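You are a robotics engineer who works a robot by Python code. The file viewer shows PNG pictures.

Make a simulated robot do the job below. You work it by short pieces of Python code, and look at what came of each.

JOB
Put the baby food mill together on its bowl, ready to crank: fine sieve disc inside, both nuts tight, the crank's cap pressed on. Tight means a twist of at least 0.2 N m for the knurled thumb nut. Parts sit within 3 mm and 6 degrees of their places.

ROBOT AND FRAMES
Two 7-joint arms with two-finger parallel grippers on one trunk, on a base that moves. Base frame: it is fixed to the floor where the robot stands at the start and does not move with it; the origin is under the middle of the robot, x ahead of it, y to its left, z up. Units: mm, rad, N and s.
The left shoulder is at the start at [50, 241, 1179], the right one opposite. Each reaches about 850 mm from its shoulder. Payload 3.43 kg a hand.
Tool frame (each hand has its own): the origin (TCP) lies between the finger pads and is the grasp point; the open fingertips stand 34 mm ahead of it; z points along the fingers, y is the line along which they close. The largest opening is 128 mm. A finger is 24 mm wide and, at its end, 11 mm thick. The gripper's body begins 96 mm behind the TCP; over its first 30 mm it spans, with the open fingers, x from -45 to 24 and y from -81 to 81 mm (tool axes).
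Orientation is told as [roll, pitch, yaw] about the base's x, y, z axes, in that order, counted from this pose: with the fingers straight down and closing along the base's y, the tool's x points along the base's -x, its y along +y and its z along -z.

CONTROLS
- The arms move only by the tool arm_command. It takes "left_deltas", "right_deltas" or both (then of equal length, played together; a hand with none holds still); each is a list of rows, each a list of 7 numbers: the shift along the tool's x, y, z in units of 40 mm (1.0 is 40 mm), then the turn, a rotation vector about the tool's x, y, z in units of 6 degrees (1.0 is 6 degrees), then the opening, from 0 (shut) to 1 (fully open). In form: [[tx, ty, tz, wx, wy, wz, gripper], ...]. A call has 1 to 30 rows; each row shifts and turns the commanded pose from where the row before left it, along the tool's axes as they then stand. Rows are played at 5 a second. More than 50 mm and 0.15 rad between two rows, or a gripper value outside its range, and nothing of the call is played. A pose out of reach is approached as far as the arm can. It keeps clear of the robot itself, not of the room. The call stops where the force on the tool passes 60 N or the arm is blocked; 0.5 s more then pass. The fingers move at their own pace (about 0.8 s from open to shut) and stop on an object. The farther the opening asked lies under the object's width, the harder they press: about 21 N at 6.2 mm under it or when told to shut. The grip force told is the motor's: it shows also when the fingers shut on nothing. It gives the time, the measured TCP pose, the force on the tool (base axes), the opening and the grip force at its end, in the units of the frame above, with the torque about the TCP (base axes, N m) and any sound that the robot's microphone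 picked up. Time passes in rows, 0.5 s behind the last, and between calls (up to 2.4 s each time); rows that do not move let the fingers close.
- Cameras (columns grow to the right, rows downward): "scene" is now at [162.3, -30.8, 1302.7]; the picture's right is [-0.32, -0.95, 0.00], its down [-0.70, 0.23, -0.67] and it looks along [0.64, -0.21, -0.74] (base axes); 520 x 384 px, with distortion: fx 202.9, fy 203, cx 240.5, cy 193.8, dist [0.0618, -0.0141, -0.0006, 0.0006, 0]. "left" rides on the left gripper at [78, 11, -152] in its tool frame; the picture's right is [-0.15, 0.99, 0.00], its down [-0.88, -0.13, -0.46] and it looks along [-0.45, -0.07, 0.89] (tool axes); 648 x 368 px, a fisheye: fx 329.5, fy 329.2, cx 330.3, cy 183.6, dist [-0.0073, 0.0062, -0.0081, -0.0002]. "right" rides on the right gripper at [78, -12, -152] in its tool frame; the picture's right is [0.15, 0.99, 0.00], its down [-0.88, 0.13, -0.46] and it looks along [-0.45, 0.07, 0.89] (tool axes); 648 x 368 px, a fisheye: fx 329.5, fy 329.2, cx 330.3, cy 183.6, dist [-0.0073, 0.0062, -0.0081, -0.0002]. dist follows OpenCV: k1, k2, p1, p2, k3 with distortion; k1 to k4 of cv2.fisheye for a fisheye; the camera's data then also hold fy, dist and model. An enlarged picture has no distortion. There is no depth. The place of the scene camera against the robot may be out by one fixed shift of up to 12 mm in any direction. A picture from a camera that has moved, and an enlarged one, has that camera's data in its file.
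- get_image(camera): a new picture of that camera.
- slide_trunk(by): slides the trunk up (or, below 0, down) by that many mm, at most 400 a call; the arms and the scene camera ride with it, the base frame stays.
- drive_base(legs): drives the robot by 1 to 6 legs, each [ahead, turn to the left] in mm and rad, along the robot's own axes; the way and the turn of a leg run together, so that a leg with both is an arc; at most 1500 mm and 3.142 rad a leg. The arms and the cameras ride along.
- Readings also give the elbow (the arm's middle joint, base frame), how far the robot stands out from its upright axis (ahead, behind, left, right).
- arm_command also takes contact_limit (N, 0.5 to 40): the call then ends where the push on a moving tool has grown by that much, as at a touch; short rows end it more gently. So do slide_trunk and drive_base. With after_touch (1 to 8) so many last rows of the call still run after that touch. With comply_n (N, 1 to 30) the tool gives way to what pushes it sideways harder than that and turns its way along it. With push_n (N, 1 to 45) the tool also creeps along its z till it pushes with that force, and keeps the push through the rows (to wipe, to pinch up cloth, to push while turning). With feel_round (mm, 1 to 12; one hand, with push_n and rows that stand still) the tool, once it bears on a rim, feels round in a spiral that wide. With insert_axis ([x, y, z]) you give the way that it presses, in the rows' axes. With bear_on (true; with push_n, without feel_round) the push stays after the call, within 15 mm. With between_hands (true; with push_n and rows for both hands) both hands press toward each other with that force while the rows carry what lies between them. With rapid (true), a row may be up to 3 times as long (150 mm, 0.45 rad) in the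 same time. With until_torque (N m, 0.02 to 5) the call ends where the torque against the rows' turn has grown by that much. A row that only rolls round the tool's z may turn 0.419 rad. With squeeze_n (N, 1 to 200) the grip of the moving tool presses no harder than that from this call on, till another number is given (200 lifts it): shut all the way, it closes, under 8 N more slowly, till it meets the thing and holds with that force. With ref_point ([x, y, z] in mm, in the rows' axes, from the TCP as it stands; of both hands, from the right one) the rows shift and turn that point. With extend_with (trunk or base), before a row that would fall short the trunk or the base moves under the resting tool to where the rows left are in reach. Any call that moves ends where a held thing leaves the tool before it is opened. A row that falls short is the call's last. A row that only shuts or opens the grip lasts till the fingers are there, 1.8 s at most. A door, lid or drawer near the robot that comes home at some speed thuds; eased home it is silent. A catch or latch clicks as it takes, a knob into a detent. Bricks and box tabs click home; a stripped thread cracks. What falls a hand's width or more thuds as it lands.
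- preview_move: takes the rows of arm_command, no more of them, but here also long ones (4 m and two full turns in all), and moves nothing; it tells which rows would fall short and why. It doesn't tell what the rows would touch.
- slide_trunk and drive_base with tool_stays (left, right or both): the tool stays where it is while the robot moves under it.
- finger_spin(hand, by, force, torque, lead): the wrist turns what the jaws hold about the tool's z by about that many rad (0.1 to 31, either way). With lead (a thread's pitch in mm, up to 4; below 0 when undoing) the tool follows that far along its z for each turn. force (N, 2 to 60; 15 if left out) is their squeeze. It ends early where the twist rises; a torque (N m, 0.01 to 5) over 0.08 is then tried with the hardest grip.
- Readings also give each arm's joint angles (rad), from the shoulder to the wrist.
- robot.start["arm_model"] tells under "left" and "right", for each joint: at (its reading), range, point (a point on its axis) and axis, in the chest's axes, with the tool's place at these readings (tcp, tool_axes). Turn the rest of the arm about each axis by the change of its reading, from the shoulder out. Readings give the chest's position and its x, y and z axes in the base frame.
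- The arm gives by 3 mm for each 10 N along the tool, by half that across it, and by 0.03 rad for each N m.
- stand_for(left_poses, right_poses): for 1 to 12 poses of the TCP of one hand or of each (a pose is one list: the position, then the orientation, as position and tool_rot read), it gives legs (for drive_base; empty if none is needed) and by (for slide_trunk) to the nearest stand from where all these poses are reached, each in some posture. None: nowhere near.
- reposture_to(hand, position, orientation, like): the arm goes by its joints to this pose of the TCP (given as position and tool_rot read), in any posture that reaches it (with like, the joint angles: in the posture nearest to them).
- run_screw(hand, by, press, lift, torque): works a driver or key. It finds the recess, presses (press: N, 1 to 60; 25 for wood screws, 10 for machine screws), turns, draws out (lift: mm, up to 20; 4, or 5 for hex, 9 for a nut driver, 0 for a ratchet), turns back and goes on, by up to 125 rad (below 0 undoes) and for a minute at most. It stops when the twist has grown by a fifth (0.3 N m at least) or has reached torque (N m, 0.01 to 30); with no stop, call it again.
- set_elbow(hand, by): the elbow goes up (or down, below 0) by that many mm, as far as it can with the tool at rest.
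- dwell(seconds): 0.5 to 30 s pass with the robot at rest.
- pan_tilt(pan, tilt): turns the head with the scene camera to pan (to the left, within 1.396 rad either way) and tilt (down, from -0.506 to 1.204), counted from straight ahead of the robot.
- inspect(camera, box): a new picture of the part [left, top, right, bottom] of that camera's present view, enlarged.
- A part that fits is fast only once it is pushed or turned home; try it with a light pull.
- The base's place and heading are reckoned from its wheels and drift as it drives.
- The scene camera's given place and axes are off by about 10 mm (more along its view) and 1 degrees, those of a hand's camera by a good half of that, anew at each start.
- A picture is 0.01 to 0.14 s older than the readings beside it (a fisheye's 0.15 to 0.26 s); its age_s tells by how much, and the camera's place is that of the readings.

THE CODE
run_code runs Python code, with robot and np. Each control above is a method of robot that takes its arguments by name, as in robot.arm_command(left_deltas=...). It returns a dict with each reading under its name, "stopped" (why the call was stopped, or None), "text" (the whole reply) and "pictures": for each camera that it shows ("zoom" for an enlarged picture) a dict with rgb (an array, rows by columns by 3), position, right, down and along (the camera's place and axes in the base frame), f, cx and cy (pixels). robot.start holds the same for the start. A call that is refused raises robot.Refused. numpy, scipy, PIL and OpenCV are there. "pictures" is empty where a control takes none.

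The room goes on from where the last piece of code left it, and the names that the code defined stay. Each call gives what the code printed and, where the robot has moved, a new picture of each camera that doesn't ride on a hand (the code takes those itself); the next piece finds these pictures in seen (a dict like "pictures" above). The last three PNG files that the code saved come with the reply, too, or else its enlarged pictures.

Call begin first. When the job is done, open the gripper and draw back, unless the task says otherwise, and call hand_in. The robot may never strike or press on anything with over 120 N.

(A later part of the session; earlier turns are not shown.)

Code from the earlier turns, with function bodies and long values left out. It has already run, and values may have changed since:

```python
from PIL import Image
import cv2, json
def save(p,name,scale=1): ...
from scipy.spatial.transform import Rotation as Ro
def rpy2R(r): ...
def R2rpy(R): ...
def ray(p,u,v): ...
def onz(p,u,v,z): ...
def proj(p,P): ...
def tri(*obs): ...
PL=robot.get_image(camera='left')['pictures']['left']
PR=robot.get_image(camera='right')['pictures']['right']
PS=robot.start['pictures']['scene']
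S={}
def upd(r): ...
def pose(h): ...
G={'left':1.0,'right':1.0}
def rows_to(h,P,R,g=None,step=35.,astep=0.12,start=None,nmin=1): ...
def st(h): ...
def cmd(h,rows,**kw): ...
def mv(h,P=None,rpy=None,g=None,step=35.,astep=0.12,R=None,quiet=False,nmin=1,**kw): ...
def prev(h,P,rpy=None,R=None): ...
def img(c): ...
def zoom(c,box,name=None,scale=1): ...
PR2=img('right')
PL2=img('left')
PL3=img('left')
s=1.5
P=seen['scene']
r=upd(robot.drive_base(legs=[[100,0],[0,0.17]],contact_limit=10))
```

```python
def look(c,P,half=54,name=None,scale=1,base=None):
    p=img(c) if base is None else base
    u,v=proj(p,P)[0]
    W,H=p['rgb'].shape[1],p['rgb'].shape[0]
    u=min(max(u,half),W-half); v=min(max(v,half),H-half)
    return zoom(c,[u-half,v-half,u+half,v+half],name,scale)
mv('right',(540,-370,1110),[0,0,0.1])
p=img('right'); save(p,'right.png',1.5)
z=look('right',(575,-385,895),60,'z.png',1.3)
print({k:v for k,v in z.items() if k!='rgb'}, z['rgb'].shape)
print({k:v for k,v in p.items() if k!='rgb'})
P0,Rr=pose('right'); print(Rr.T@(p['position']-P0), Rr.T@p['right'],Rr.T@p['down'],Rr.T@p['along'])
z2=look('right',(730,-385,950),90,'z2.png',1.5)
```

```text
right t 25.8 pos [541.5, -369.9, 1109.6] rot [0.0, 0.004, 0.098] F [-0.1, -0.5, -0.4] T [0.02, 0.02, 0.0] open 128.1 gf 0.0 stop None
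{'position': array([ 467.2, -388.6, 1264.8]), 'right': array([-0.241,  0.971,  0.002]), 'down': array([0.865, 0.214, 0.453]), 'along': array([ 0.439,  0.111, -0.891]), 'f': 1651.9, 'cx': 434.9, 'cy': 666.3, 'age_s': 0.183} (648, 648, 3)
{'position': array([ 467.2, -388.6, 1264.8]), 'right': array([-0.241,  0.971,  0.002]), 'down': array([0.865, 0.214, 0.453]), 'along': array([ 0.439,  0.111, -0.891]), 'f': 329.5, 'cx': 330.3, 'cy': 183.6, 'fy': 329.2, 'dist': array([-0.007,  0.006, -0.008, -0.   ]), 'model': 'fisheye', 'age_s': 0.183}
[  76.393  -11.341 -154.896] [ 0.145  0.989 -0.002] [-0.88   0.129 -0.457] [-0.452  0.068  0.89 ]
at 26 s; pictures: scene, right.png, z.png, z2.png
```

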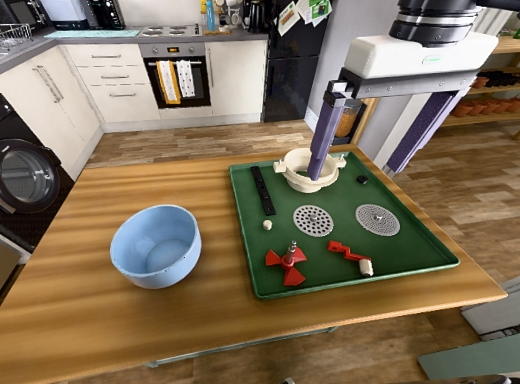

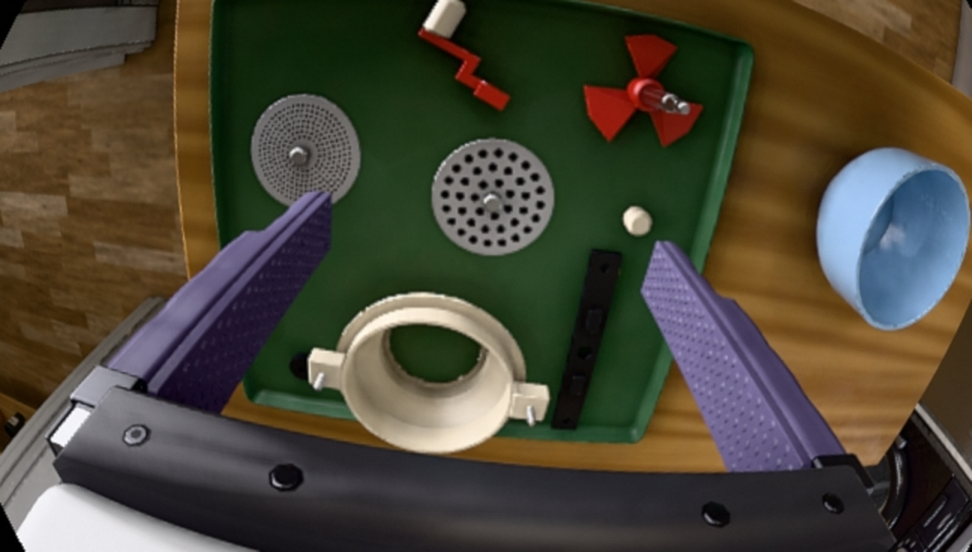

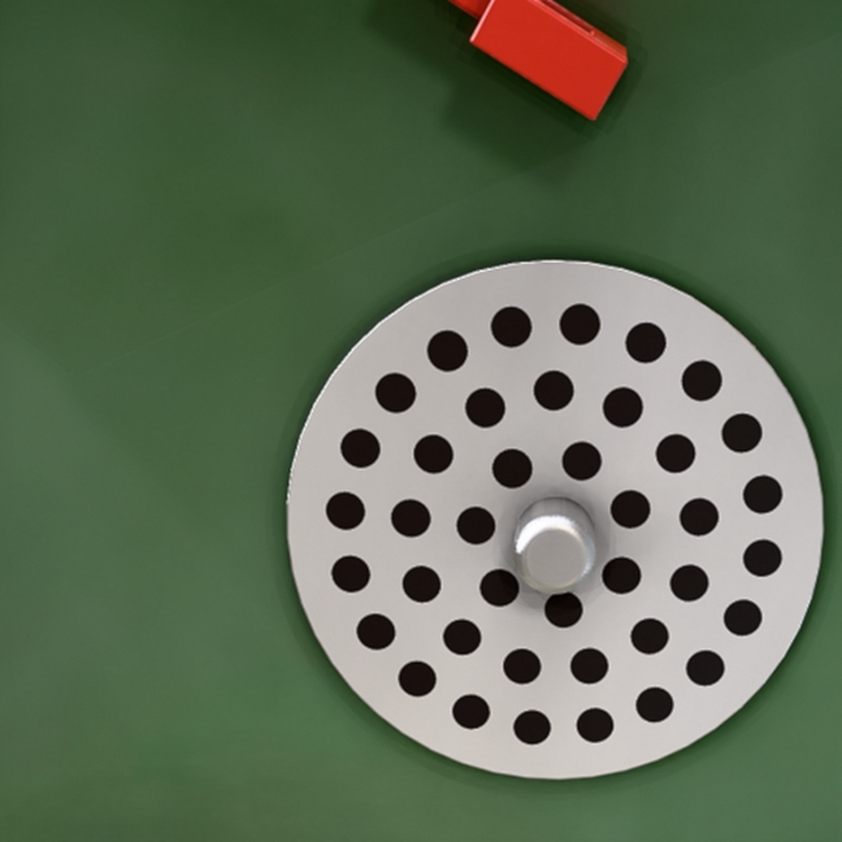

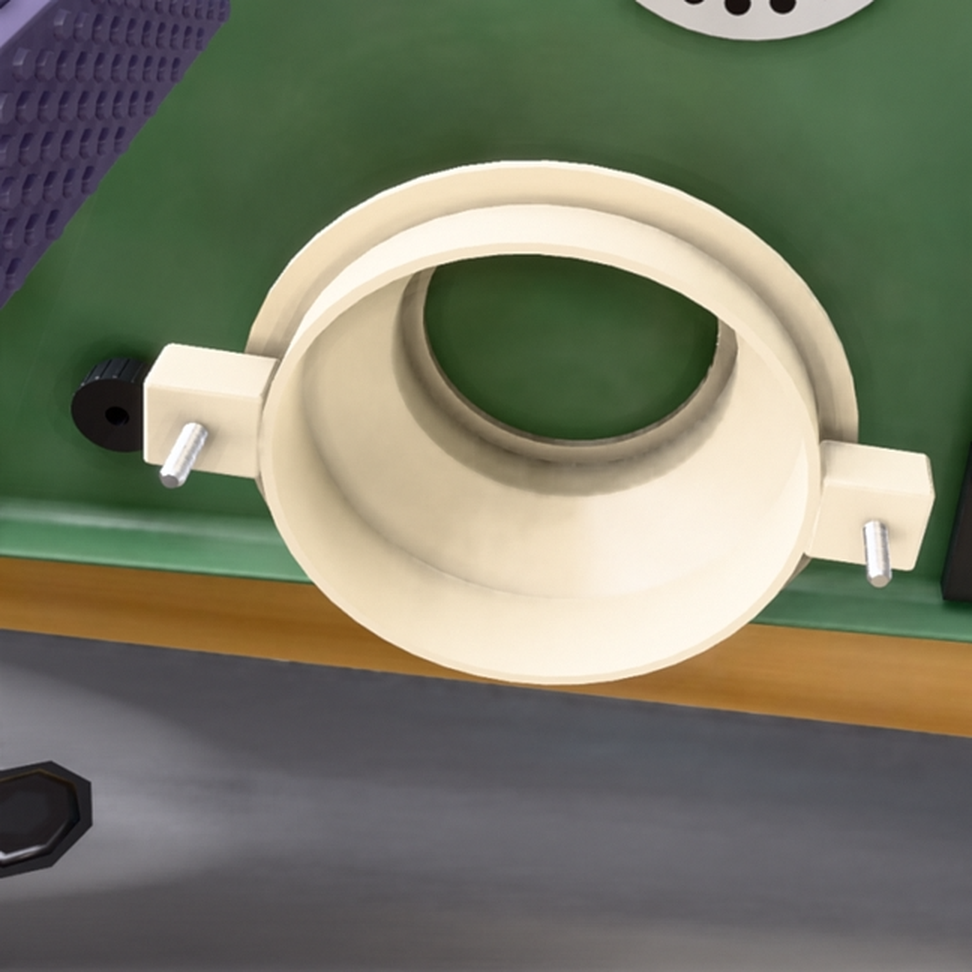

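```python
CM={h:pose(h) for h in('left','right')}
def cmd(h,rows,**kw):
    r=upd(robot.arm_command(**{h+'_deltas':rows},**kw)); G[h]=rows[-1][6]
    p,R=CM[h]
    for w in rows:
        p=p+R@(np.array(w[:3])*40); R=R@Ro.from_rotvec(np.array(w[3:6])*np.radians(6)).as_matrix()
    CM[h]=(p,R)
    pm,Rm=pose(h)
    if r['stopped'] or kw.get('push_n') or kw.get('comply_n') or np.linalg.norm(pm-p)>8: CM[h]=(pm,Rm); print('(resync)')
    return r
def mv(h,P=None,rpy=None,g=None,step=35.,astep=0.12,R=None,quiet=False,nmin=1,**kw):
    p0,Rc=CM[h]
    if P is None:P=p0
    if R is None: R=Rc if rpy is None else rpy2R(rpy)
    rows=rows_to(h,P,R,g,step,astep,nmin=nmin,start=CM[h])
    while rows:
        r=cmd(h,rows[:30],**kw); rows=rows[30:]
        if r['stopped']: break
    if not quiet: st(h)
    err=np.linalg.norm(pose(h)[0]-np.array(P))
    if r['stopped'] or err>6: print('ERR',round(err,1),r['text'][:r['text'].find('left_position')][:600], '...', r['text'][r['text'].find('head pan'):][:600])
    return r
def blobs(z):
    g=z['rgb'].astype(float); m=((g.max(2)<60)).astype(np.uint8)
    n,lab,stt,cen=cv2.connectedComponentsWithStats(m)
    out=[]
    for i in range(1,n):
        a=stt[i,4]
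        if 150<a<2500:
            cs,_=cv2.findContours((lab==i).astype(np.uint8),cv2.RETR_EXTERNAL,cv2.CHAIN_APPROX_NONE)
            c=cs[0]
            if len(c)<10: continue
            e=cv2.fitEllipse(c); ae=np.pi*(e[1][0]+1)*(e[1][1]+1)/4
            if abs(a/ae-1)<0.05: out.append(cen[i])
    return np.array(out)
print(len(blobs(z)), onz(z,555/1.3,522/1.3,890))
DC=onz(z,555/1.3,522/1.3,890)
def prevok(h,P,rpy):
    rows=rows_to(h,P,rpy2R(rpy),step=60,astep=0.2,start=CM[h])
    t=robot.preview_move(**{h+'_deltas':rows})['text']; return t
views=[]
def rec(h,half=54):
    upd(robot.dwell(seconds=0.5))
    z=look(h,DC,half); views.append(dict(z=z,b=blobs(z),pose=pose(h),cm=CM[h],q=S[h+'_joint angles'],h=h))
    P0,Rr=pose(h); print(len(views[-1]['b']),'meas-cmd',P0-CM[h][0],'cam(meas)',Rr.T@(z['position']-P0),'cam(cmd)',CM[h][1].T@(z['position']-CM[h][0]))
rec('right')
def aim(rpy,d,off=(0,0)):
    R=rpy2R(rpy); return DC-R@np.array([off[0],off[1],d])
for rpy,d,off in [([0,0,0.1],170,(0,0)),([0.3,0,0.1],200,(-20,0)),([-0.3,0,0.0],200,(10,10)),([0,-0.35,0],200,(0,0)),([0,0,-0.8],180,(-30,0)),([0,0,-1.5],170,(0,0)),([0.3,0,-1.5],200,(0,0)),([0,-0.3,-1.5],200,(0,0)),([0,0,-2.3],180,(0,0)),([0,0,-3.0],170,(0,0)),([0,-0.3,-3.0],200,(-20,0))]:
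    P=aim(rpy,d,off); t=prevok('right',P,rpy)
    if t!='every row is in reach': print(rpy,t); continue
    mv('right',P,rpy,quiet=True); rec('right')
```

```text
40 [ 584.513 -360.507  890.   ]
40 meas-cmd [-0.2  0.   0.4] cam(meas) [  76.068  -12.078 -152.648] cam(cmd) [  76.701  -12.515 -152.794]
40 meas-cmd [ 0.787 -0.693 -1.9  ] cam(meas) [  75.962   -9.747 -153.719] cam(cmd) [  75.718  -10.285 -151.6  ]
39 meas-cmd [-0.213 -0.087  1.033] cam(meas) [  77.187  -10.46  -152.163] cam(cmd) [  78.031  -10.691 -152.817]
40 meas-cmd [-2.513 -1.543  0.978] cam(meas) [  76.584  -11.642 -152.583] cam(cmd) [  79.213  -14.072 -152.95 ]
35 meas-cmd [-4.233  0.907 -0.375] cam(meas) [  77.713  -11.197 -151.144] cam(cmd) [  82.443  -10.493 -151.905]
40 meas-cmd [-0.411  0.287  0.7  ] cam(meas) [  78.427  -11.898 -154.353] cam(cmd) [  79.086  -12.841 -154.9  ]
40 meas-cmd [-0.913 -0.693  1.4  ] cam(meas) [  77.263  -11.38  -153.592] cam(cmd) [  75.987  -12.569 -155.3  ]
39 meas-cmd [-0.457  0.188 -0.767] cam(meas) [  77.346  -12.316 -152.941] cam(cmd) [  77.023  -14.114 -152.515]
38 meas-cmd [-0.732 -2.249 -1.367] cam(meas) [  78.066   -9.543 -153.567] cam(cmd) [  76.54   -10.618 -151.519]
40 meas-cmd [-2.613  0.307 -0.5  ] cam(meas) [  79.107  -12.071 -152.837] cam(cmd) [  76.347  -13.921 -153.   ]
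40 meas-cmd [-0.413  0.207 -1.   ] cam(meas) [  76.295  -11.883 -154.733] cam(cmd) [  75.009  -11.841 -154.2  ]
16 meas-cmd [-2.541  1.67   0.243] cam(meas) [  77.232  -12.487 -152.069] cam(cmd) [  74.994  -13.772 -151.68 ]
at 47 s; pictures: scene, 091_zoom.png, 096_zoom.png, 101_zoom.png
```

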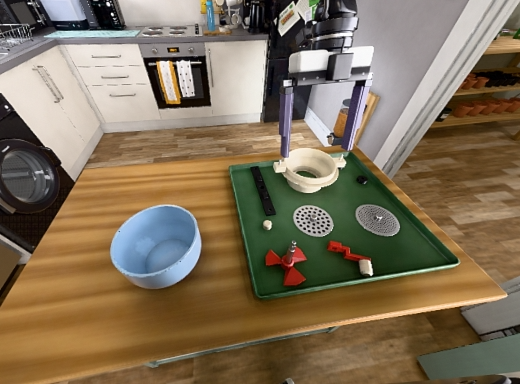

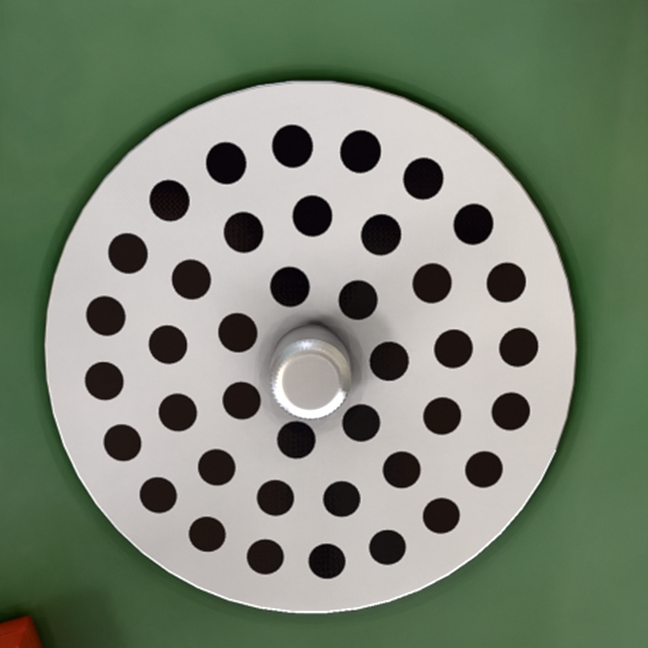

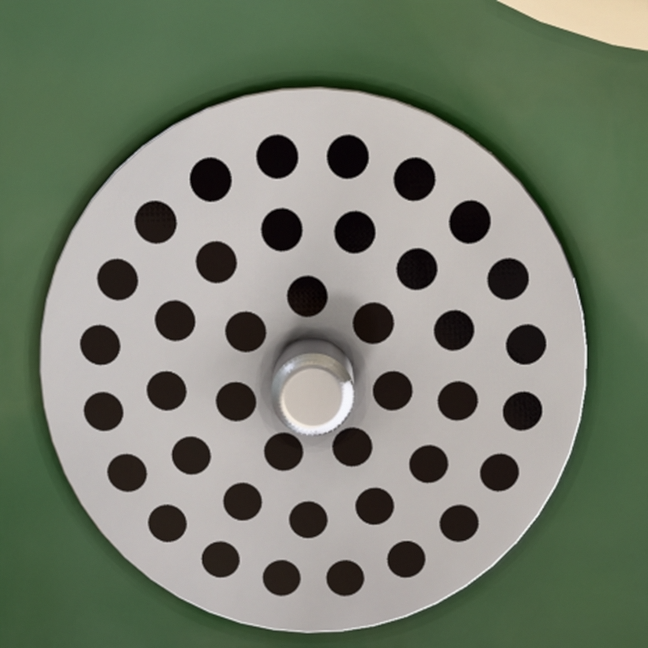

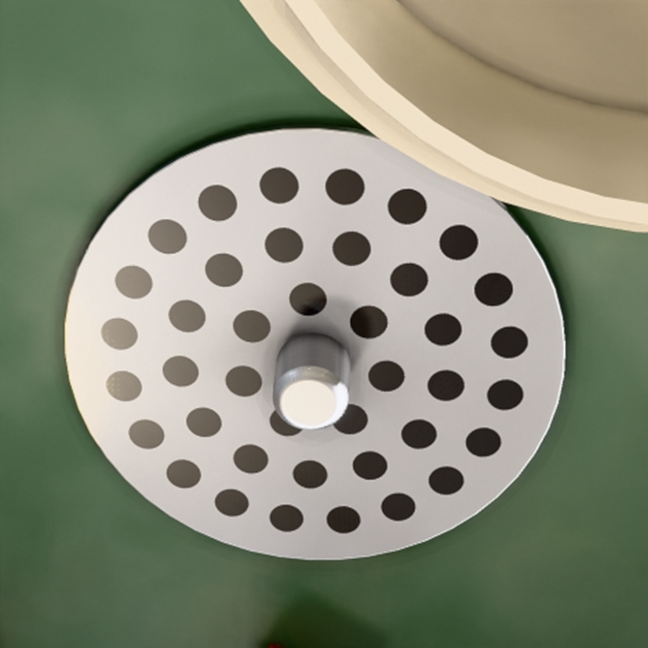

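```python
from scipy.optimize import least_squares
def camR(z):
    M=np.stack([z['right'],z['down'],z['along']],1); U,_,V=np.linalg.svd(M); return U@V
def match(views):
    ref=np.array([onz(views[0]['z'],*b,890) for b in views[0]['b']])[:,:2]
    c0=ref.mean(0)
    for v in views:
        pts=np.array([onz(v['z'],*b,890) for b in v['b']])[:,:2]
        best=None
        for dx in np.arange(-14,14.1,1.5):
            for dy in np.arange(-14,14.1,1.5):
                D=np.linalg.norm(pts[:,None]+[dx,dy]-ref[None],axis=2); e=np.minimum(D.min(1),4).mean()
                if best is None or e<best[0]: best=(e,dx,dy,D.argmin(1),D.min(1))
        v['id']=best[3]; v['ok']=best[4]<3.5
        print(round(best[0],2),best[1:3],v['ok'].sum(),end=' | ')
    return ref
ref=match(views)
def fit(views,src,ref):
    def base(v):
        if src=='cam': return np.array(v['z']['position']),camR(v['z'])
        P,R=v[src]; return P+R@TC[v['h']][0], R@TC[v['h']][1]
    B=[base(v) for v in views]
    def res(x,det=False):
        dR=Ro.from_rotvec(x[3:6]).as_matrix(); X=np.c_[x[7:].reshape(-1,2),np.full(len(ref),x[6])]
        out=[]
        for v,(P,R) in zip(views,B):
            c=(X[v['id'][v['ok']]]-(P+R@x[:3]))@(R@dR); z=v['z']
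            uv=(v['b'][v['ok']]-[z['cx'],z['cy']])/z['f']
            out.append(((c[:,:2]/c[:,2:]-uv)*c[:,2:]))
        return out if det else np.concatenate(out).ravel()
    x0=np.r_[np.zeros(6),890,ref.ravel()]
    s=least_squares(res,x0,x_scale=np.r_[1,1,1,.003,.003,.003,np.ones(len(x0)-6)])
    J=s.jac; cov=np.linalg.inv(J.T@J)*np.mean(s.fun**2)*35
    print(src,'rms',np.sqrt(np.mean(s.fun**2)).round(3),'x',s.x[:3],s.x[3:6]*1000,s.x[6],'c',s.x[7:].reshape(-1,2).mean(0),'sd',np.sqrt(np.diag(cov))[:7]*[1,1,1,1e3,1e3,1e3,1])
    print(np.array([o.mean(0) for o in res(s.x,True)]).T)
    return s.x
TC={'right':(np.mean([v['pose'][1].T@(v['z']['position']-v['pose'][0]) for v in views],0), Ro.from_matrix([v['pose'][1].T@camR(v['z']) for v in views]).mean().as_matrix())}
print(); print(TC)
for src in('cam','pose','cm'): x=fit(views,src,ref)
```

```text
0.71 (np.float64(-0.5), np.float64(-0.5)) 40 | 0.34 (np.float64(1.0), np.float64(-0.5)) 40 | 0.61 (np.float64(1.0), np.float64(-0.5)) 39 | 0.79 (np.float64(1.0), np.float64(1.0)) 40 | 0.61 (np.float64(2.5), np.float64(1.0)) 35 | 0.7 (np.float64(2.5), np.float64(4.0)) 40 | 0.79 (np.float64(4.0), np.float64(2.5)) 40 | 0.65 (np.float64(4.0), np.float64(2.5)) 39 | 0.77 (np.float64(2.5), np.float64(4.0)) 38 | 0.6 (np.float64(4.0), np.float64(1.0)) 40 | 0.44 (np.float64(7.0), np.float64(-0.5)) 40 | 0.64 (np.float64(5.5), np.float64(-0.5)) 16 | 
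{'right': (array([  77.271,  -11.392, -153.029]), array([[ 0.147, -0.881, -0.451],
       [ 0.989,  0.131,  0.067],
       [ 0.   , -0.456,  0.89 ]]))}
cam rms 0.691 x [ 0.5   -6.739  7.683] [ -9.07    3.61  -11.867] 891.9531705689327 c [ 581.162 -361.388] sd [ 4.193  4.568  4.891 12.2   11.392 15.464  1.095]
[[-0.274 -0.682 -0.674  1.219 -0.059  0.849 -0.25   0.528 -1.254 -0.338  0.657  0.512]
 [-0.442 -0.207 -0.212  0.083  1.606  0.175 -0.485 -0.006 -0.822  0.686 -0.644  1.055]]
pose rms 0.395 x [ 4.711 -0.261 13.21 ] [ 12.178 -17.882  24.348] 891.4243636788042 c [ 581.328 -362.042] sd [2.325 2.54  2.754 6.817 6.412 8.814 0.625]
[[-0.087 -0.222 -0.01  -0.175 -0.206 -0.023 -0.361  0.03  -0.025  0.618  0.209  0.568]
 [ 0.557  0.414 -0.163 -0.138  0.493 -0.752 -0.027 -0.154 -0.836 -0.215  0.704  0.327]]
cm rms 1.036 x [0.932 3.815 1.658] [17.763 -4.149 10.216] 889.2191508342839 c [ 581.589 -362.602] sd [ 6.384  6.907  7.175 17.935 16.951 22.221  1.652]
[[-0.606 -1.196 -0.198 -0.276  1.657  1.038 -0.46   0.971  0.02  -1.018  1.002 -1.767]
 [ 0.701  1.54   0.806 -1.093 -2.478 -1.214  0.763 -0.162  0.966 -0.172 -0.346  1.106]]
at 47 s; pictures: none, as the robot has not moved
```

```python
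DC=np.array([581.4,-362,891.])
def blobs(z):
    g=z['rgb'].astype(float).max(2); m=((g<0.55*np.percentile(g,90))).astype(np.uint8)
    n,lab,stt,cen=cv2.connectedComponentsWithStats(m)
    out=[]
    for i in range(1,n):
        a=stt[i,4]
        if 100<a<3500:
            cs,_=cv2.findContours((lab==i).astype(np.uint8),cv2.RETR_EXTERNAL,cv2.CHAIN_APPROX_NONE)
            c=cs[0]
            if len(c)<10: continue
            e=cv2.fitEllipse(c); ae=np.pi*(e[1][0]+1)*(e[1][1]+1)/4
            if abs(a/ae-1)<0.04: out.append(cen[i])
    return np.array(out)
seq=[([0,0,-3.0],260,(-30,120),54),([0,0,-1.5],260,(-50,-200),54),([0,0,-1.5],250,(30,0),54),([0,0,-1.5],180,(-20,0),60),([0,0,-1.5],70,(0,0),80),([0,0,-0.7],70,(0,0),80),([0,0,0.1],70,(0,0),80),([0,0,0.1],70,(-25,0),80),([0,0,0.1],200,(-20,0),54),([0,0,0.1],230,(-160,0),54),([0,0,0.1],230,(10,160),54),([0,0,0.1],230,(20,-160),54),([0,0,0.1],330,(-50,0),54)]
for rpy,d,off,half in seq:
    P=aim(rpy,d,off); t=prevok('right',P,rpy)
    if t!='every row is in reach': print(rpy,P,t); continue
    mv('right',P,rpy,quiet=True); rec('right',half)
```

```text
40 meas-cmd [-3.165 -4.133 -0.3  ] cam(meas) [  77.308  -11.572 -151.913] cam(cmd) [  73.157   -7.014 -151.9  ]
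[0, 0, -1.5] [ 777.362 -297.978 1151.   ] right hand would fall short: row 5, 6, 7, 8 (row 5: joint 1, 2 at its end (1 is at the shoulder); short by 12.0 mm and 0.087 rad; another posture of the arm reaches the last pose; with extend_with the robot looks for a place from which the rows are in reach)
40 meas-cmd [-0.822  1.925 -0.2  ] cam(meas) [  76.719  -10.365 -153.119] cam(cmd) [  79.048  -11.66  -152.7  ]
40 meas-cmd [-3.285  0.35   0.   ] cam(meas) [  77.475   -9.707 -154.216] cam(cmd) [  78.407  -13.573 -154.   ]
40 meas-cmd [-1.2 -0.1  3. ] cam(meas) [  77.648  -11.75  -153.414] cam(cmd) [  77.801  -15.636 -156.1  ]
38 meas-cmd [-1.8  0.1  0.7] cam(meas) [  79.53   -11.181 -152.614] cam(cmd) [  81.136  -12.642 -153.2  ]
38 meas-cmd [-1.9  1.2 -1.7] cam(meas) [  75.879  -11.291 -152.81 ] cam(cmd) [  77.955  -10.671 -150.9  ]
39 meas-cmd [-0.625  0.696 -2.8  ] cam(meas) [  76.123  -10.624 -154.131] cam(cmd) [  76.995  -10.872 -151.1  ]
40 meas-cmd [-2.9    0.497 -1.1  ] cam(meas) [  76.666  -11.224 -152.589] cam(cmd) [  79.995  -10.972 -151.2  ]
38 meas-cmd [-3.599  1.773 -2.   ] cam(meas) [  78.8    -10.816 -153.872] cam(cmd) [  82.842   -9.303 -151.5  ]
39 meas-cmd [0.177 2.202 0.2  ] cam(meas) [  77.887  -10.658 -152.313] cam(cmd) [  77.937   -8.258 -152.3  ]
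[0, 0, 0.1] [ 585.327 -200.803 1121.   ] right hand would fall short: row 6 (row 6: joint 2 at its end (1 is at the shoulder); short by 8.0 mm and 0.0 rad; another posture of the arm reaches the last pose; with extend_with the robot looks for a place from which the rows are in reach)
40 meas-cmd [-1.95  -0.708  2.3  ] cam(meas) [  76.939  -11.464 -152.121] cam(cmd) [  79.558  -12.126 -154.1  ]
at 70 s; pictures: scene, 148_zoom.png, 153_zoom.png, 159_zoom.png
```

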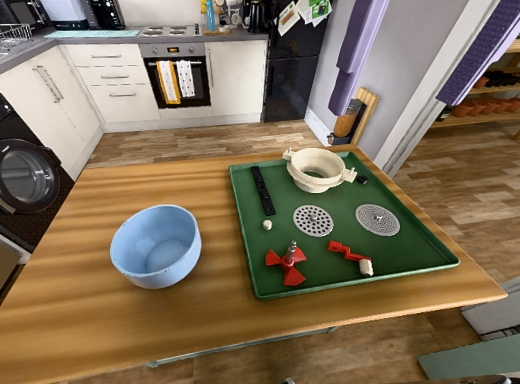

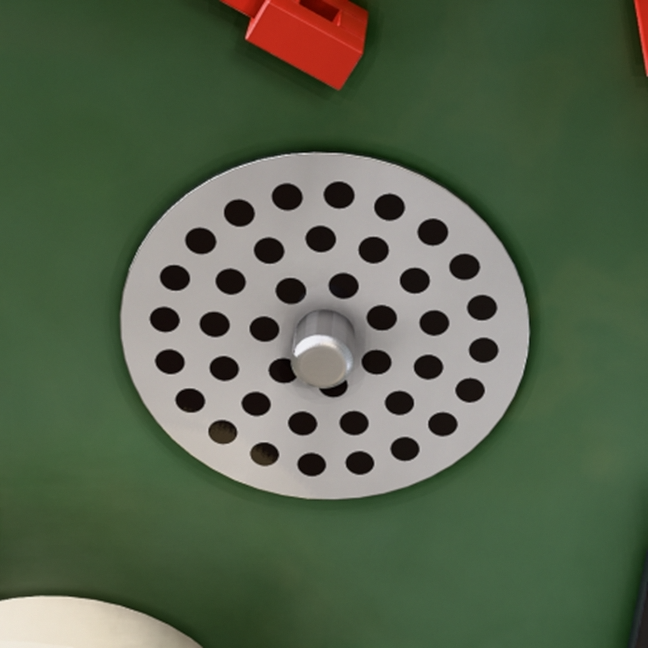

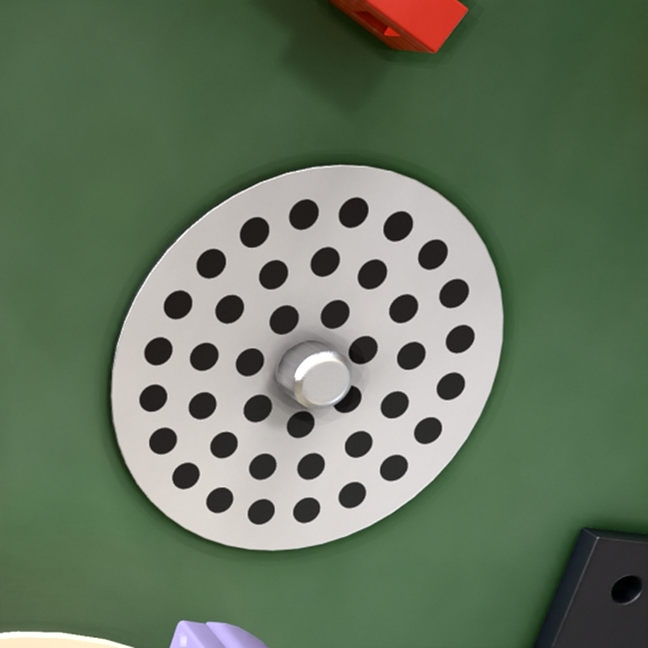

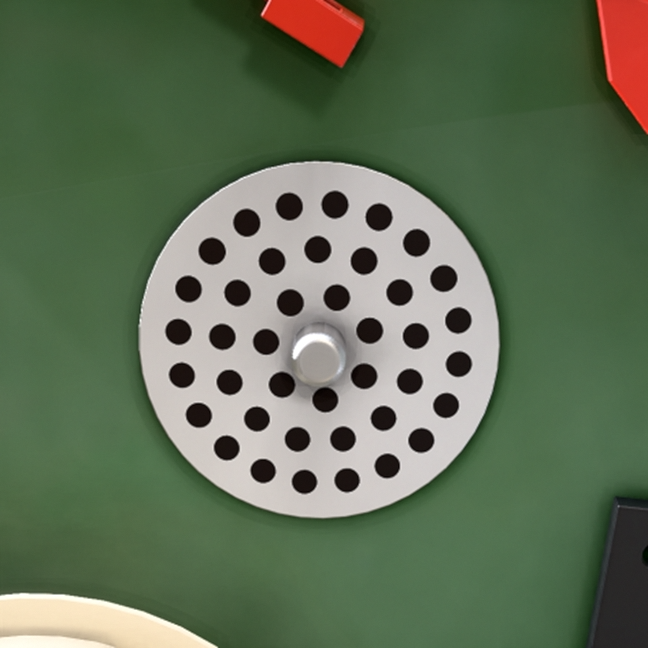

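```python
for v in views: v['b']=blobs(v['z'])
ref=match(views); print()
TC={'right':(np.mean([v['pose'][1].T@(v['z']['position']-v['pose'][0]) for v in views],0), Ro.from_matrix([v['pose'][1].T@camR(v['z']) for v in views]).mean().as_matrix())}
for src in('cam','pose','cm'): x=fit(views,src,ref)
z2=look('right',(735,-400,930),110,'z2.png',1.5)
```

```text
0.71 (np.float64(-0.5), np.float64(-0.5)) 40 | 0.34 (np.float64(1.0), np.float64(-0.5)) 39 | 0.61 (np.float64(1.0), np.float64(-0.5)) 38 | 0.79 (np.float64(1.0), np.float64(1.0)) 40 | 0.62 (np.float64(2.5), np.float64(1.0)) 38 | 0.7 (np.float64(2.5), np.float64(4.0)) 40 | 0.79 (np.float64(4.0), np.float64(2.5)) 40 | 0.65 (np.float64(4.0), np.float64(2.5)) 38 | 0.75 (np.float64(2.5), np.float64(4.0)) 39 | 0.6 (np.float64(4.0), np.float64(1.0)) 40 | 0.44 (np.float64(7.0), np.float64(-0.5)) 40 | 0.69 (np.float64(5.5), np.float64(-0.5)) 31 | 0.38 (np.float64(5.5), np.float64(4.0)) 40 | 0.84 (np.float64(2.5), np.float64(-0.5)) 40 | 0.35 (np.float64(2.5), np.float64(2.5)) 40 | 0.75 (np.float64(4.0), np.float64(2.5)) 40 | 0.78 (np.float64(2.5), np.float64(1.0)) 38 | 0.72 (np.float64(1.0), np.float64(-0.5)) 38 | 1.16 (np.float64(-2.0), np.float64(-0.5)) 39 | 0.71 (np.float64(-0.5), np.float64(1.0)) 40 | 0.86 (np.float64(-2.0), np.float64(1.0)) 38 | 0.75 (np.float64(1.0), np.float64(-5.0)) 39 | 0.66 (np.float64(-0.5), np.float64(1.0)) 40 | 
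cam rms 0.703 x [ 0.195 -2.605  9.707] [ 3.229  2.501 -5.   ] 891.7640893378777 c [ 581.249 -361.489] sd [0.76  0.86  1.302 2.128 2.176 2.657 0.97 ]
[[-0.07  -0.661 -0.645  1.222 -0.05   1.134 -0.027  0.638 -1.088 -0.034  0.967  0.876 -0.916 -0.467 -0.901  0.361 -0.379 -0.696  0.266  0.438 -0.384
  -0.588  1.073]
 [-0.136 -0.769 -0.256 -0.19   1.371  0.109 -0.894 -0.116 -0.994  0.28  -1.25   0.863  0.404  0.388 -0.438  0.433  1.439  0.109 -0.157 -0.453  1.119
  -0.434 -0.11 ]]
pose rms 0.571 x [-0.157 -1.262 10.646] [ 6.625  2.773 -3.643] 892.2031087896329 c [ 581.325 -361.932] sd [0.614 0.694 1.059 1.725 1.763 2.162 0.787]
[[-1.386  0.334 -0.099  0.079 -0.025 -0.646 -0.085  0.355  0.12   0.671  0.251 -0.156 -0.36   0.311  0.703 -0.433  0.163 -0.586  0.364 -0.027  0.015
   0.574 -0.146]
 [ 0.061  0.464 -0.485  0.089  0.527 -1.308 -0.253 -0.523 -0.942 -0.369  0.662  0.401  0.122  1.458  0.338 -0.176 -0.647  0.785  0.937 -0.662 -0.248
  -0.661  0.486]]
cm rms 1.264 x [-0.525 -2.296 12.196] [5.644 3.761 1.088] 890.358365360172 c [ 582.379 -362.42 ] sd [1.363 1.543 2.354 3.833 3.91  4.779 1.751]
[[-1.936 -1.81  -0.93  -0.782  0.868  0.374 -0.399  1.195 -0.061 -1.161  0.398 -2.78   1.217  1.72  -0.826  0.597 -0.352  0.639  1.048  0.962  2.726
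   0.444 -1.578]
 [ 1.453  1.915  1.263 -1.433 -2.229 -0.251  0.499 -0.991  0.422 -1.1   -1.25   0.651  1.664  0.57   0.397  1.563 -0.732 -0.22   0.372 -2.112 -2.056
   0.493  1.09 ]]
at 70 s; pictures: z2.png
```

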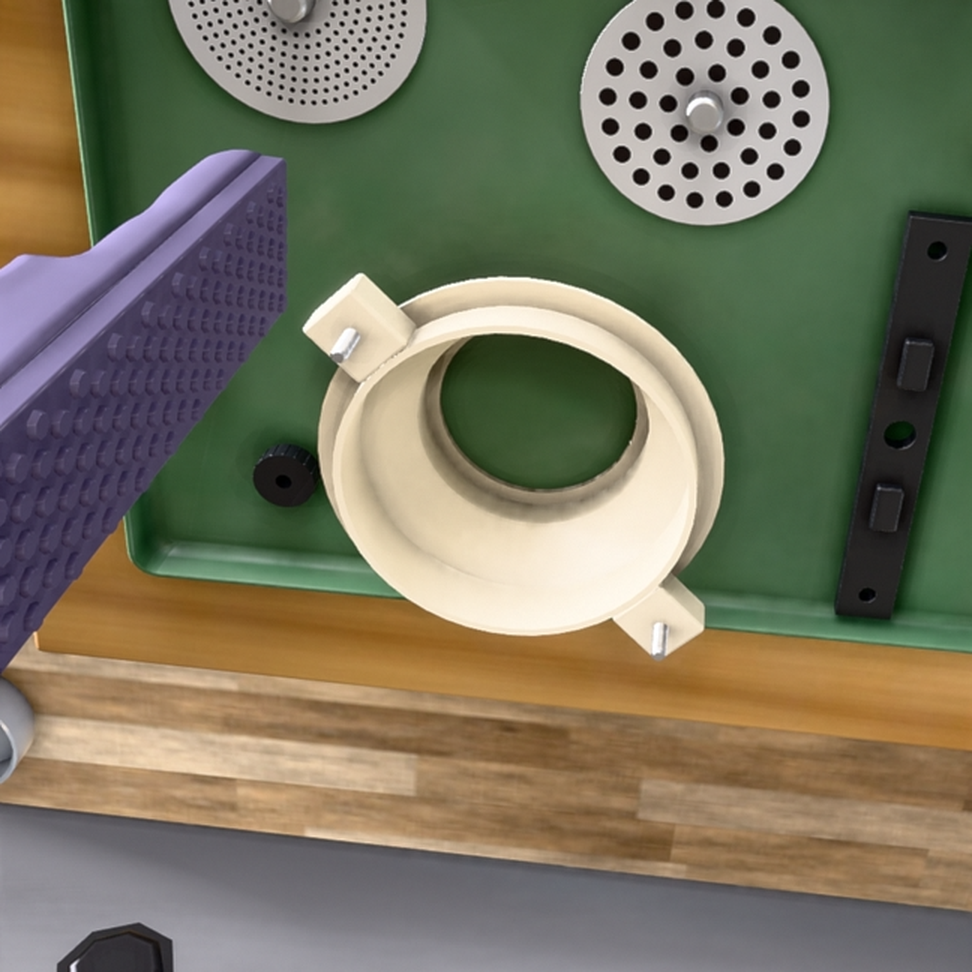

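```python
def blend(v,w=0.35):
    P,R=v['pose']; t,Rm=TC[v['h']]
    P1,R1=P+R@t,R@Rm; P2,R2=np.array(v['z']['position']),camR(v['z'])
    Pc=P1*(1-w)+P2*w; Rc=R1@Ro.from_rotvec(w*Ro.from_matrix(R1.T@R2).as_rotvec()).as_matrix()
    Rt=Rc@Rm.T
    return Pc-Rt@t,Rt
for w in (0.2,0.4):
    for v in views: v['bl']=blend(v,w)
    x=fit(views,'bl',ref)
XC={'right':x[:6].copy(),'left':np.zeros(6)}
TC['left']=(np.array([78,11,-152.]),np.array([[-0.147,-0.881,-0.451],[0.989,-0.131,-0.067],[0,-0.456,0.89]]))
U,_,V=np.linalg.svd(TC['left'][1]); TC['left']=(TC['left'][0],U@V)
def mount(h):
    t,Rm=TC[h]; return t+Rm@XC[h][:3], Rm@Ro.from_rotvec(XC[h][3:]).as_matrix()
print(mount('right'))
def cal(z,h):
    z=dict(z)
    if h=='scene': return z
    P,R=blend(dict(z=z,pose=pose(h),h=h)); t,Rm=mount(h)
    Rc=R@Rm; z['raw']=(z['position'],camR(z)); z['position']=P+R@t; z['right'],z['down'],z['along']=Rc.T; z['tool']=(P,R); z['h']=h
    return z
def intool(z):
    z=dict(z); t,Rm=mount(z['h']); z['position']=t; z['right'],z['down'],z['along']=Rm.T; return z
def img(c): return cal(robot.get_image(camera=c)['pictures'][c],c)
def zoom(c,box,name=None,scale=1):
    p=cal(robot.inspect(camera=c,box=[int(round(b)) for b in box])['pictures']['zoom'],c)
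    if name: save(p,name,scale)
    return p
def draw(z,pts,name,scale=1.5,lines=()):
    im=cv2.resize(z['rgb'],None,fx=scale,fy=scale,interpolation=cv2.INTER_CUBIC).copy()
    for L in lines:
        uv=(proj(z,L)+0.5)*scale-0.5
        cv2.polylines(im,[np.round(uv*8).astype(np.int32)],False,(0,255,255),1,cv2.LINE_AA,3)
    if len(pts):
      for u,v in (proj(z,pts)+0.5)*scale-0.5:
        cv2.drawMarker(im,(int(round(u)),int(round(v))),(255,0,255),cv2.MARKER_CROSS,12,1)
    Image.fromarray(im).save(name)
FZ={}
for g,name in((0.5,'a.png'),(0.15,'b.png'),(0.0,'c.png')):
    mv('right',g=g,nmin=5)
    P,R=pose('right'); z=look('right',P+R@[0,0,20],80 if g>0.3 else 54); FZ[g]=(z,S['right_opening'])
    o=S['right_opening']/2
    draw(intool(z),[[sx*12,sy*o,34] for sx in(-1,1) for sy in(-1,1)]+[[0,0,0]],name)
```

```text
bl rms 0.473 x [-0.087 -1.533 10.463] [ 5.948  2.72  -3.914] 892.1084370286947 c [ 581.31  -361.843] sd [0.509 0.576 0.877 1.431 1.462 1.792 0.653]
[[-1.122  0.135 -0.21   0.31  -0.029 -0.29  -0.073  0.41  -0.121  0.53   0.393  0.051 -0.472  0.155  0.382 -0.274  0.055 -0.608  0.344  0.066 -0.064
   0.341  0.098]
 [ 0.021  0.218 -0.44   0.034  0.693 -1.025 -0.381 -0.442 -0.954 -0.239  0.281  0.491  0.178  1.244  0.184 -0.054 -0.23   0.65   0.719 -0.62   0.026
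  -0.616  0.367]]
bl rms 0.436 x [-0.017 -1.802 10.278] [ 5.269  2.666 -4.185] 892.017192160566 c [ 581.295 -361.755] sd [0.469 0.531 0.807 1.318 1.347 1.649 0.601]
[[-0.859 -0.065 -0.32   0.539 -0.034  0.065 -0.061  0.466 -0.363  0.389  0.536  0.258 -0.583 -0.     0.061 -0.115 -0.053 -0.63   0.324  0.159 -0.144
   0.108  0.341]
 [-0.018 -0.028 -0.394 -0.022  0.86  -0.742 -0.508 -0.361 -0.965 -0.109 -0.101  0.582  0.234  1.031  0.029  0.067  0.188  0.515  0.5   -0.578  0.3
  -0.57   0.248]]
(array([  74.269,  -10.755, -143.049]), array([[ 0.151, -0.882, -0.445],
       [ 0.988,  0.135,  0.069],
       [-0.001, -0.451,  0.893]]))
right t 71.4 pos [528.5, -367.7, 1223.4] rot [0.001, -0.004, 0.1] F [-0.3, 0.0, 0.3] T [-0.01, 0.0, -0.01] open 63.7 gf 0.0 stop None
right t 73.4 pos [528.5, -367.7, 1223.4] rot [0.001, -0.004, 0.1] F [0.2, -1.0, 0.6] T [-0.02, 0.01, 0.0] open 18.6 gf 0.0 stop None
right t 75.4 pos [528.5, -367.7, 1223.4] rot [0.001, -0.004, 0.1] F [-0.4, -0.1, -0.4] T [-0.03, 0.0, 0.01] open 0.1 gf 16.7 stop None
at 75 s; pictures: scene, a.png, b.png, c.png
```

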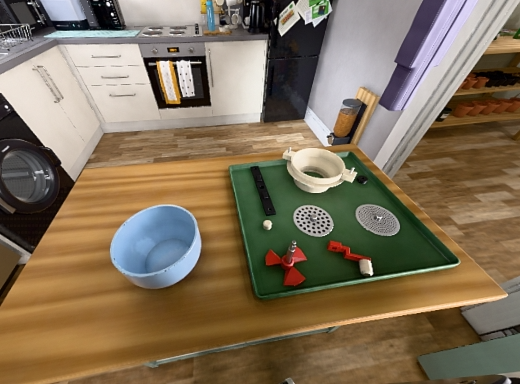

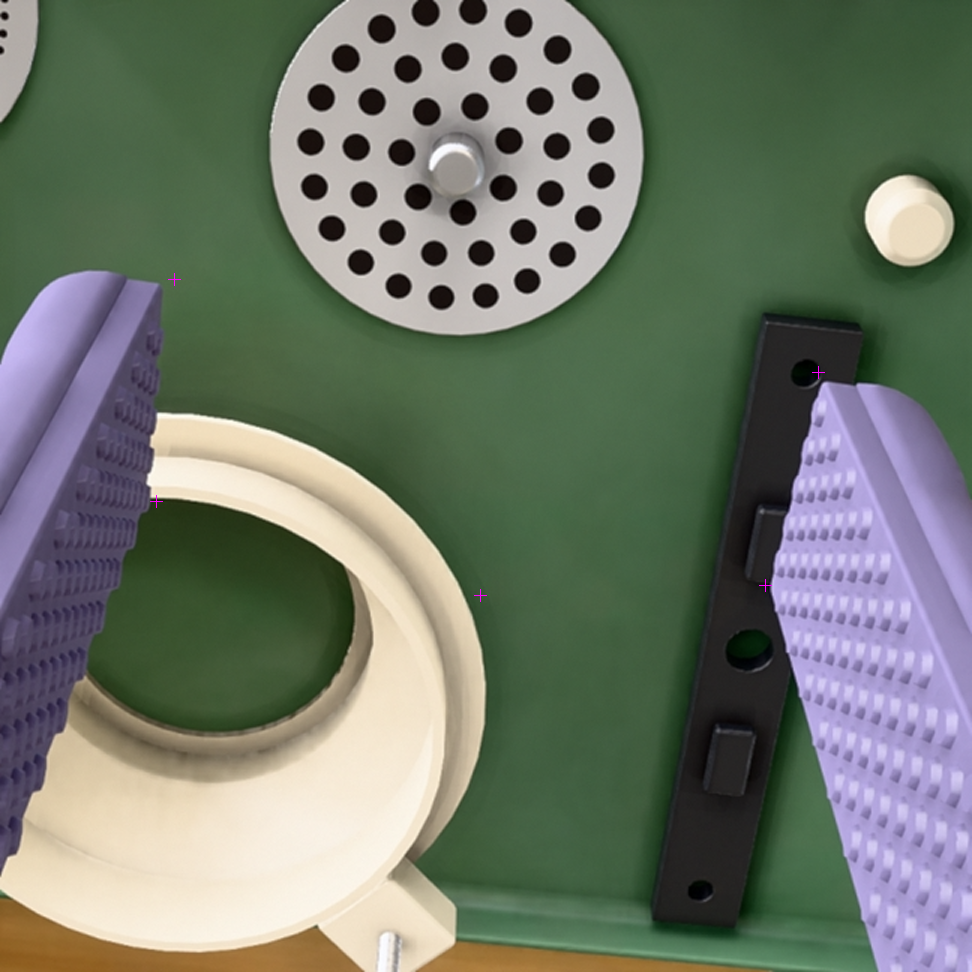

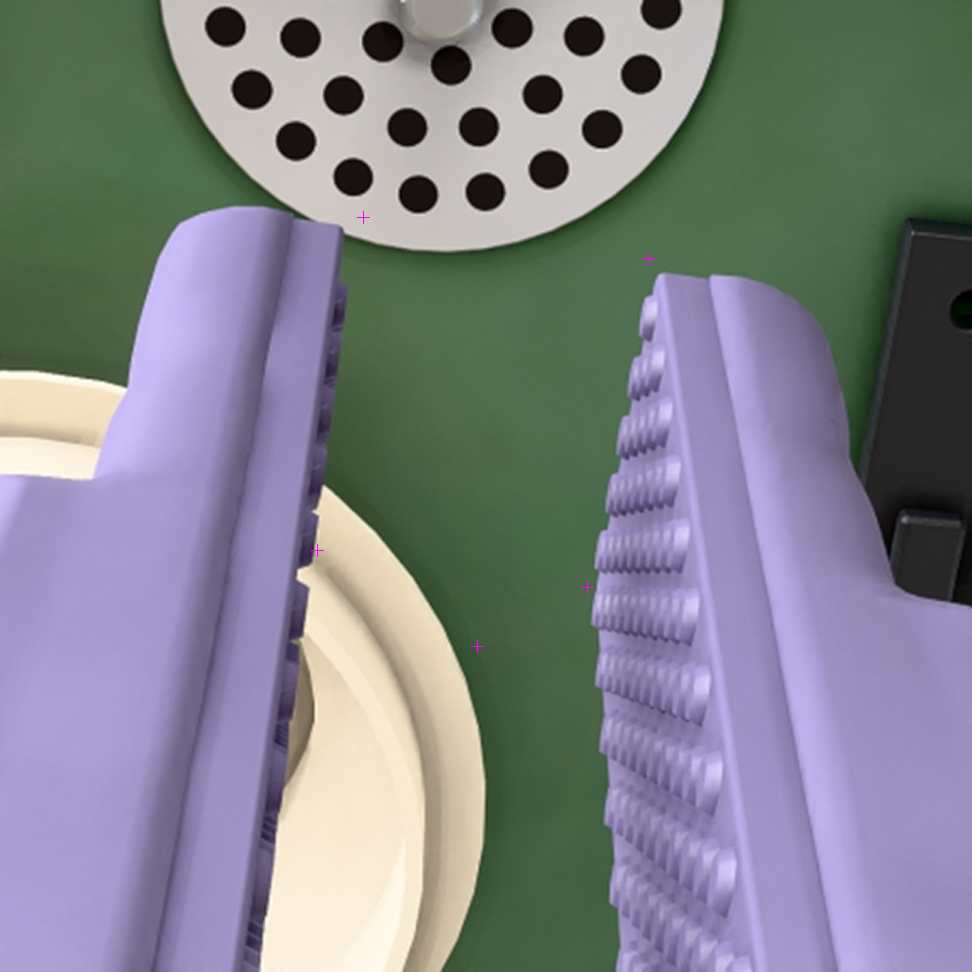

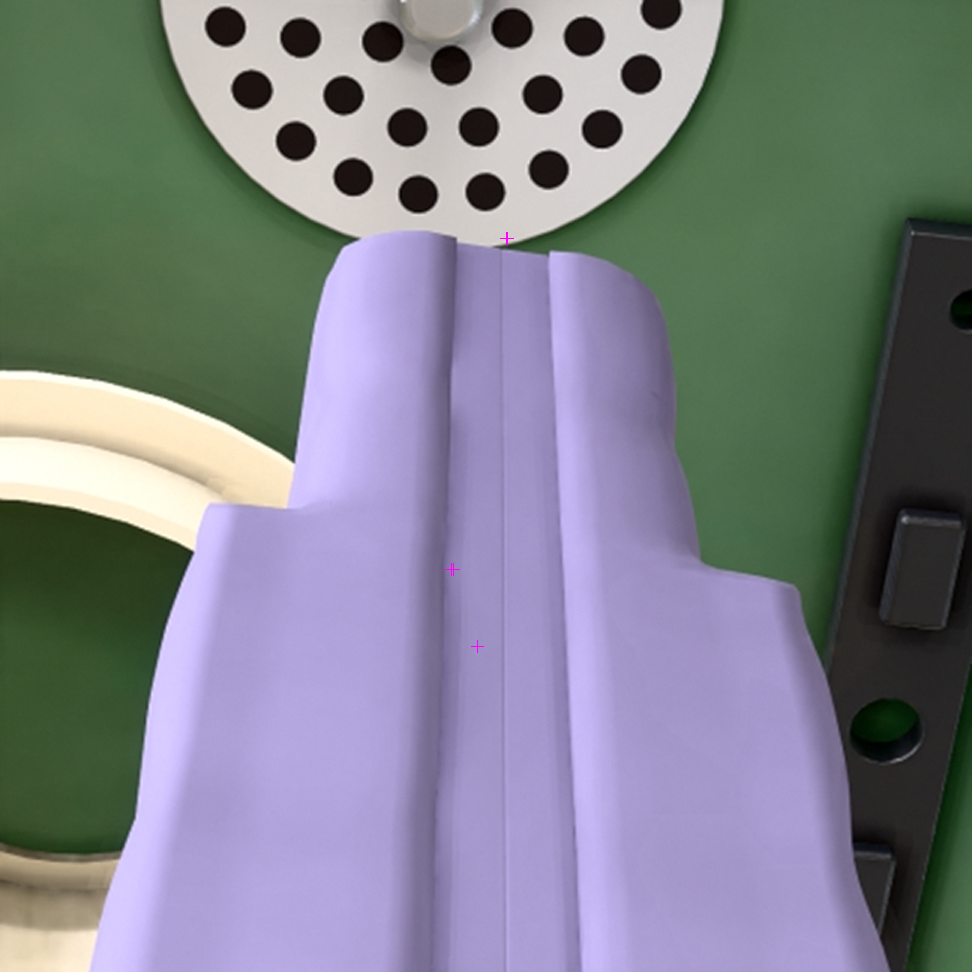

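```python
mv('right',(690,-370,1130),[0,0,0.1],g=1)
B1=look('right',(735,-390,950),95,'a.png',1.5)
print(prevok('right',(520,-400,1080),[0,-0.5,0.1]))
mv('right',(540,-400,1080),[0,-0.5,0.1],g=1)
B2=look('right',(735,-390,940),100,'b.png',1.5)
upd(robot.pan_tilt(pan=-0.45,tilt=0.65))
BS=look('scene',(735,-390,940),45,'c.png',2)
```

```text
right t 77.1 pos [687.4, -368.9, 1131.5] rot [0.001, -0.002, 0.1] F [-0.5, 0.4, 0.2] T [0.01, 0.0, -0.03] open 127.9 gf 0.1 stop None
right hand would fall short: row 3 (row 3: joint 4 at its end (1 is at the shoulder); short by 15.0 mm and 0.035 rad; the last pose is in reach with the trunk moved by -50.0 mm; with extend_with the robot looks for a place from which the rows are in reach)
right t 78.5 pos [542.7, -398.3, 1081.1] rot [0.007, -0.502, 0.099] F [0.3, -0.1, -0.9] T [0.02, 0.03, 0.01] open 127.9 gf 0.0 stop None
at 80 s; pictures: scene, a.png, b.png, c.png
```

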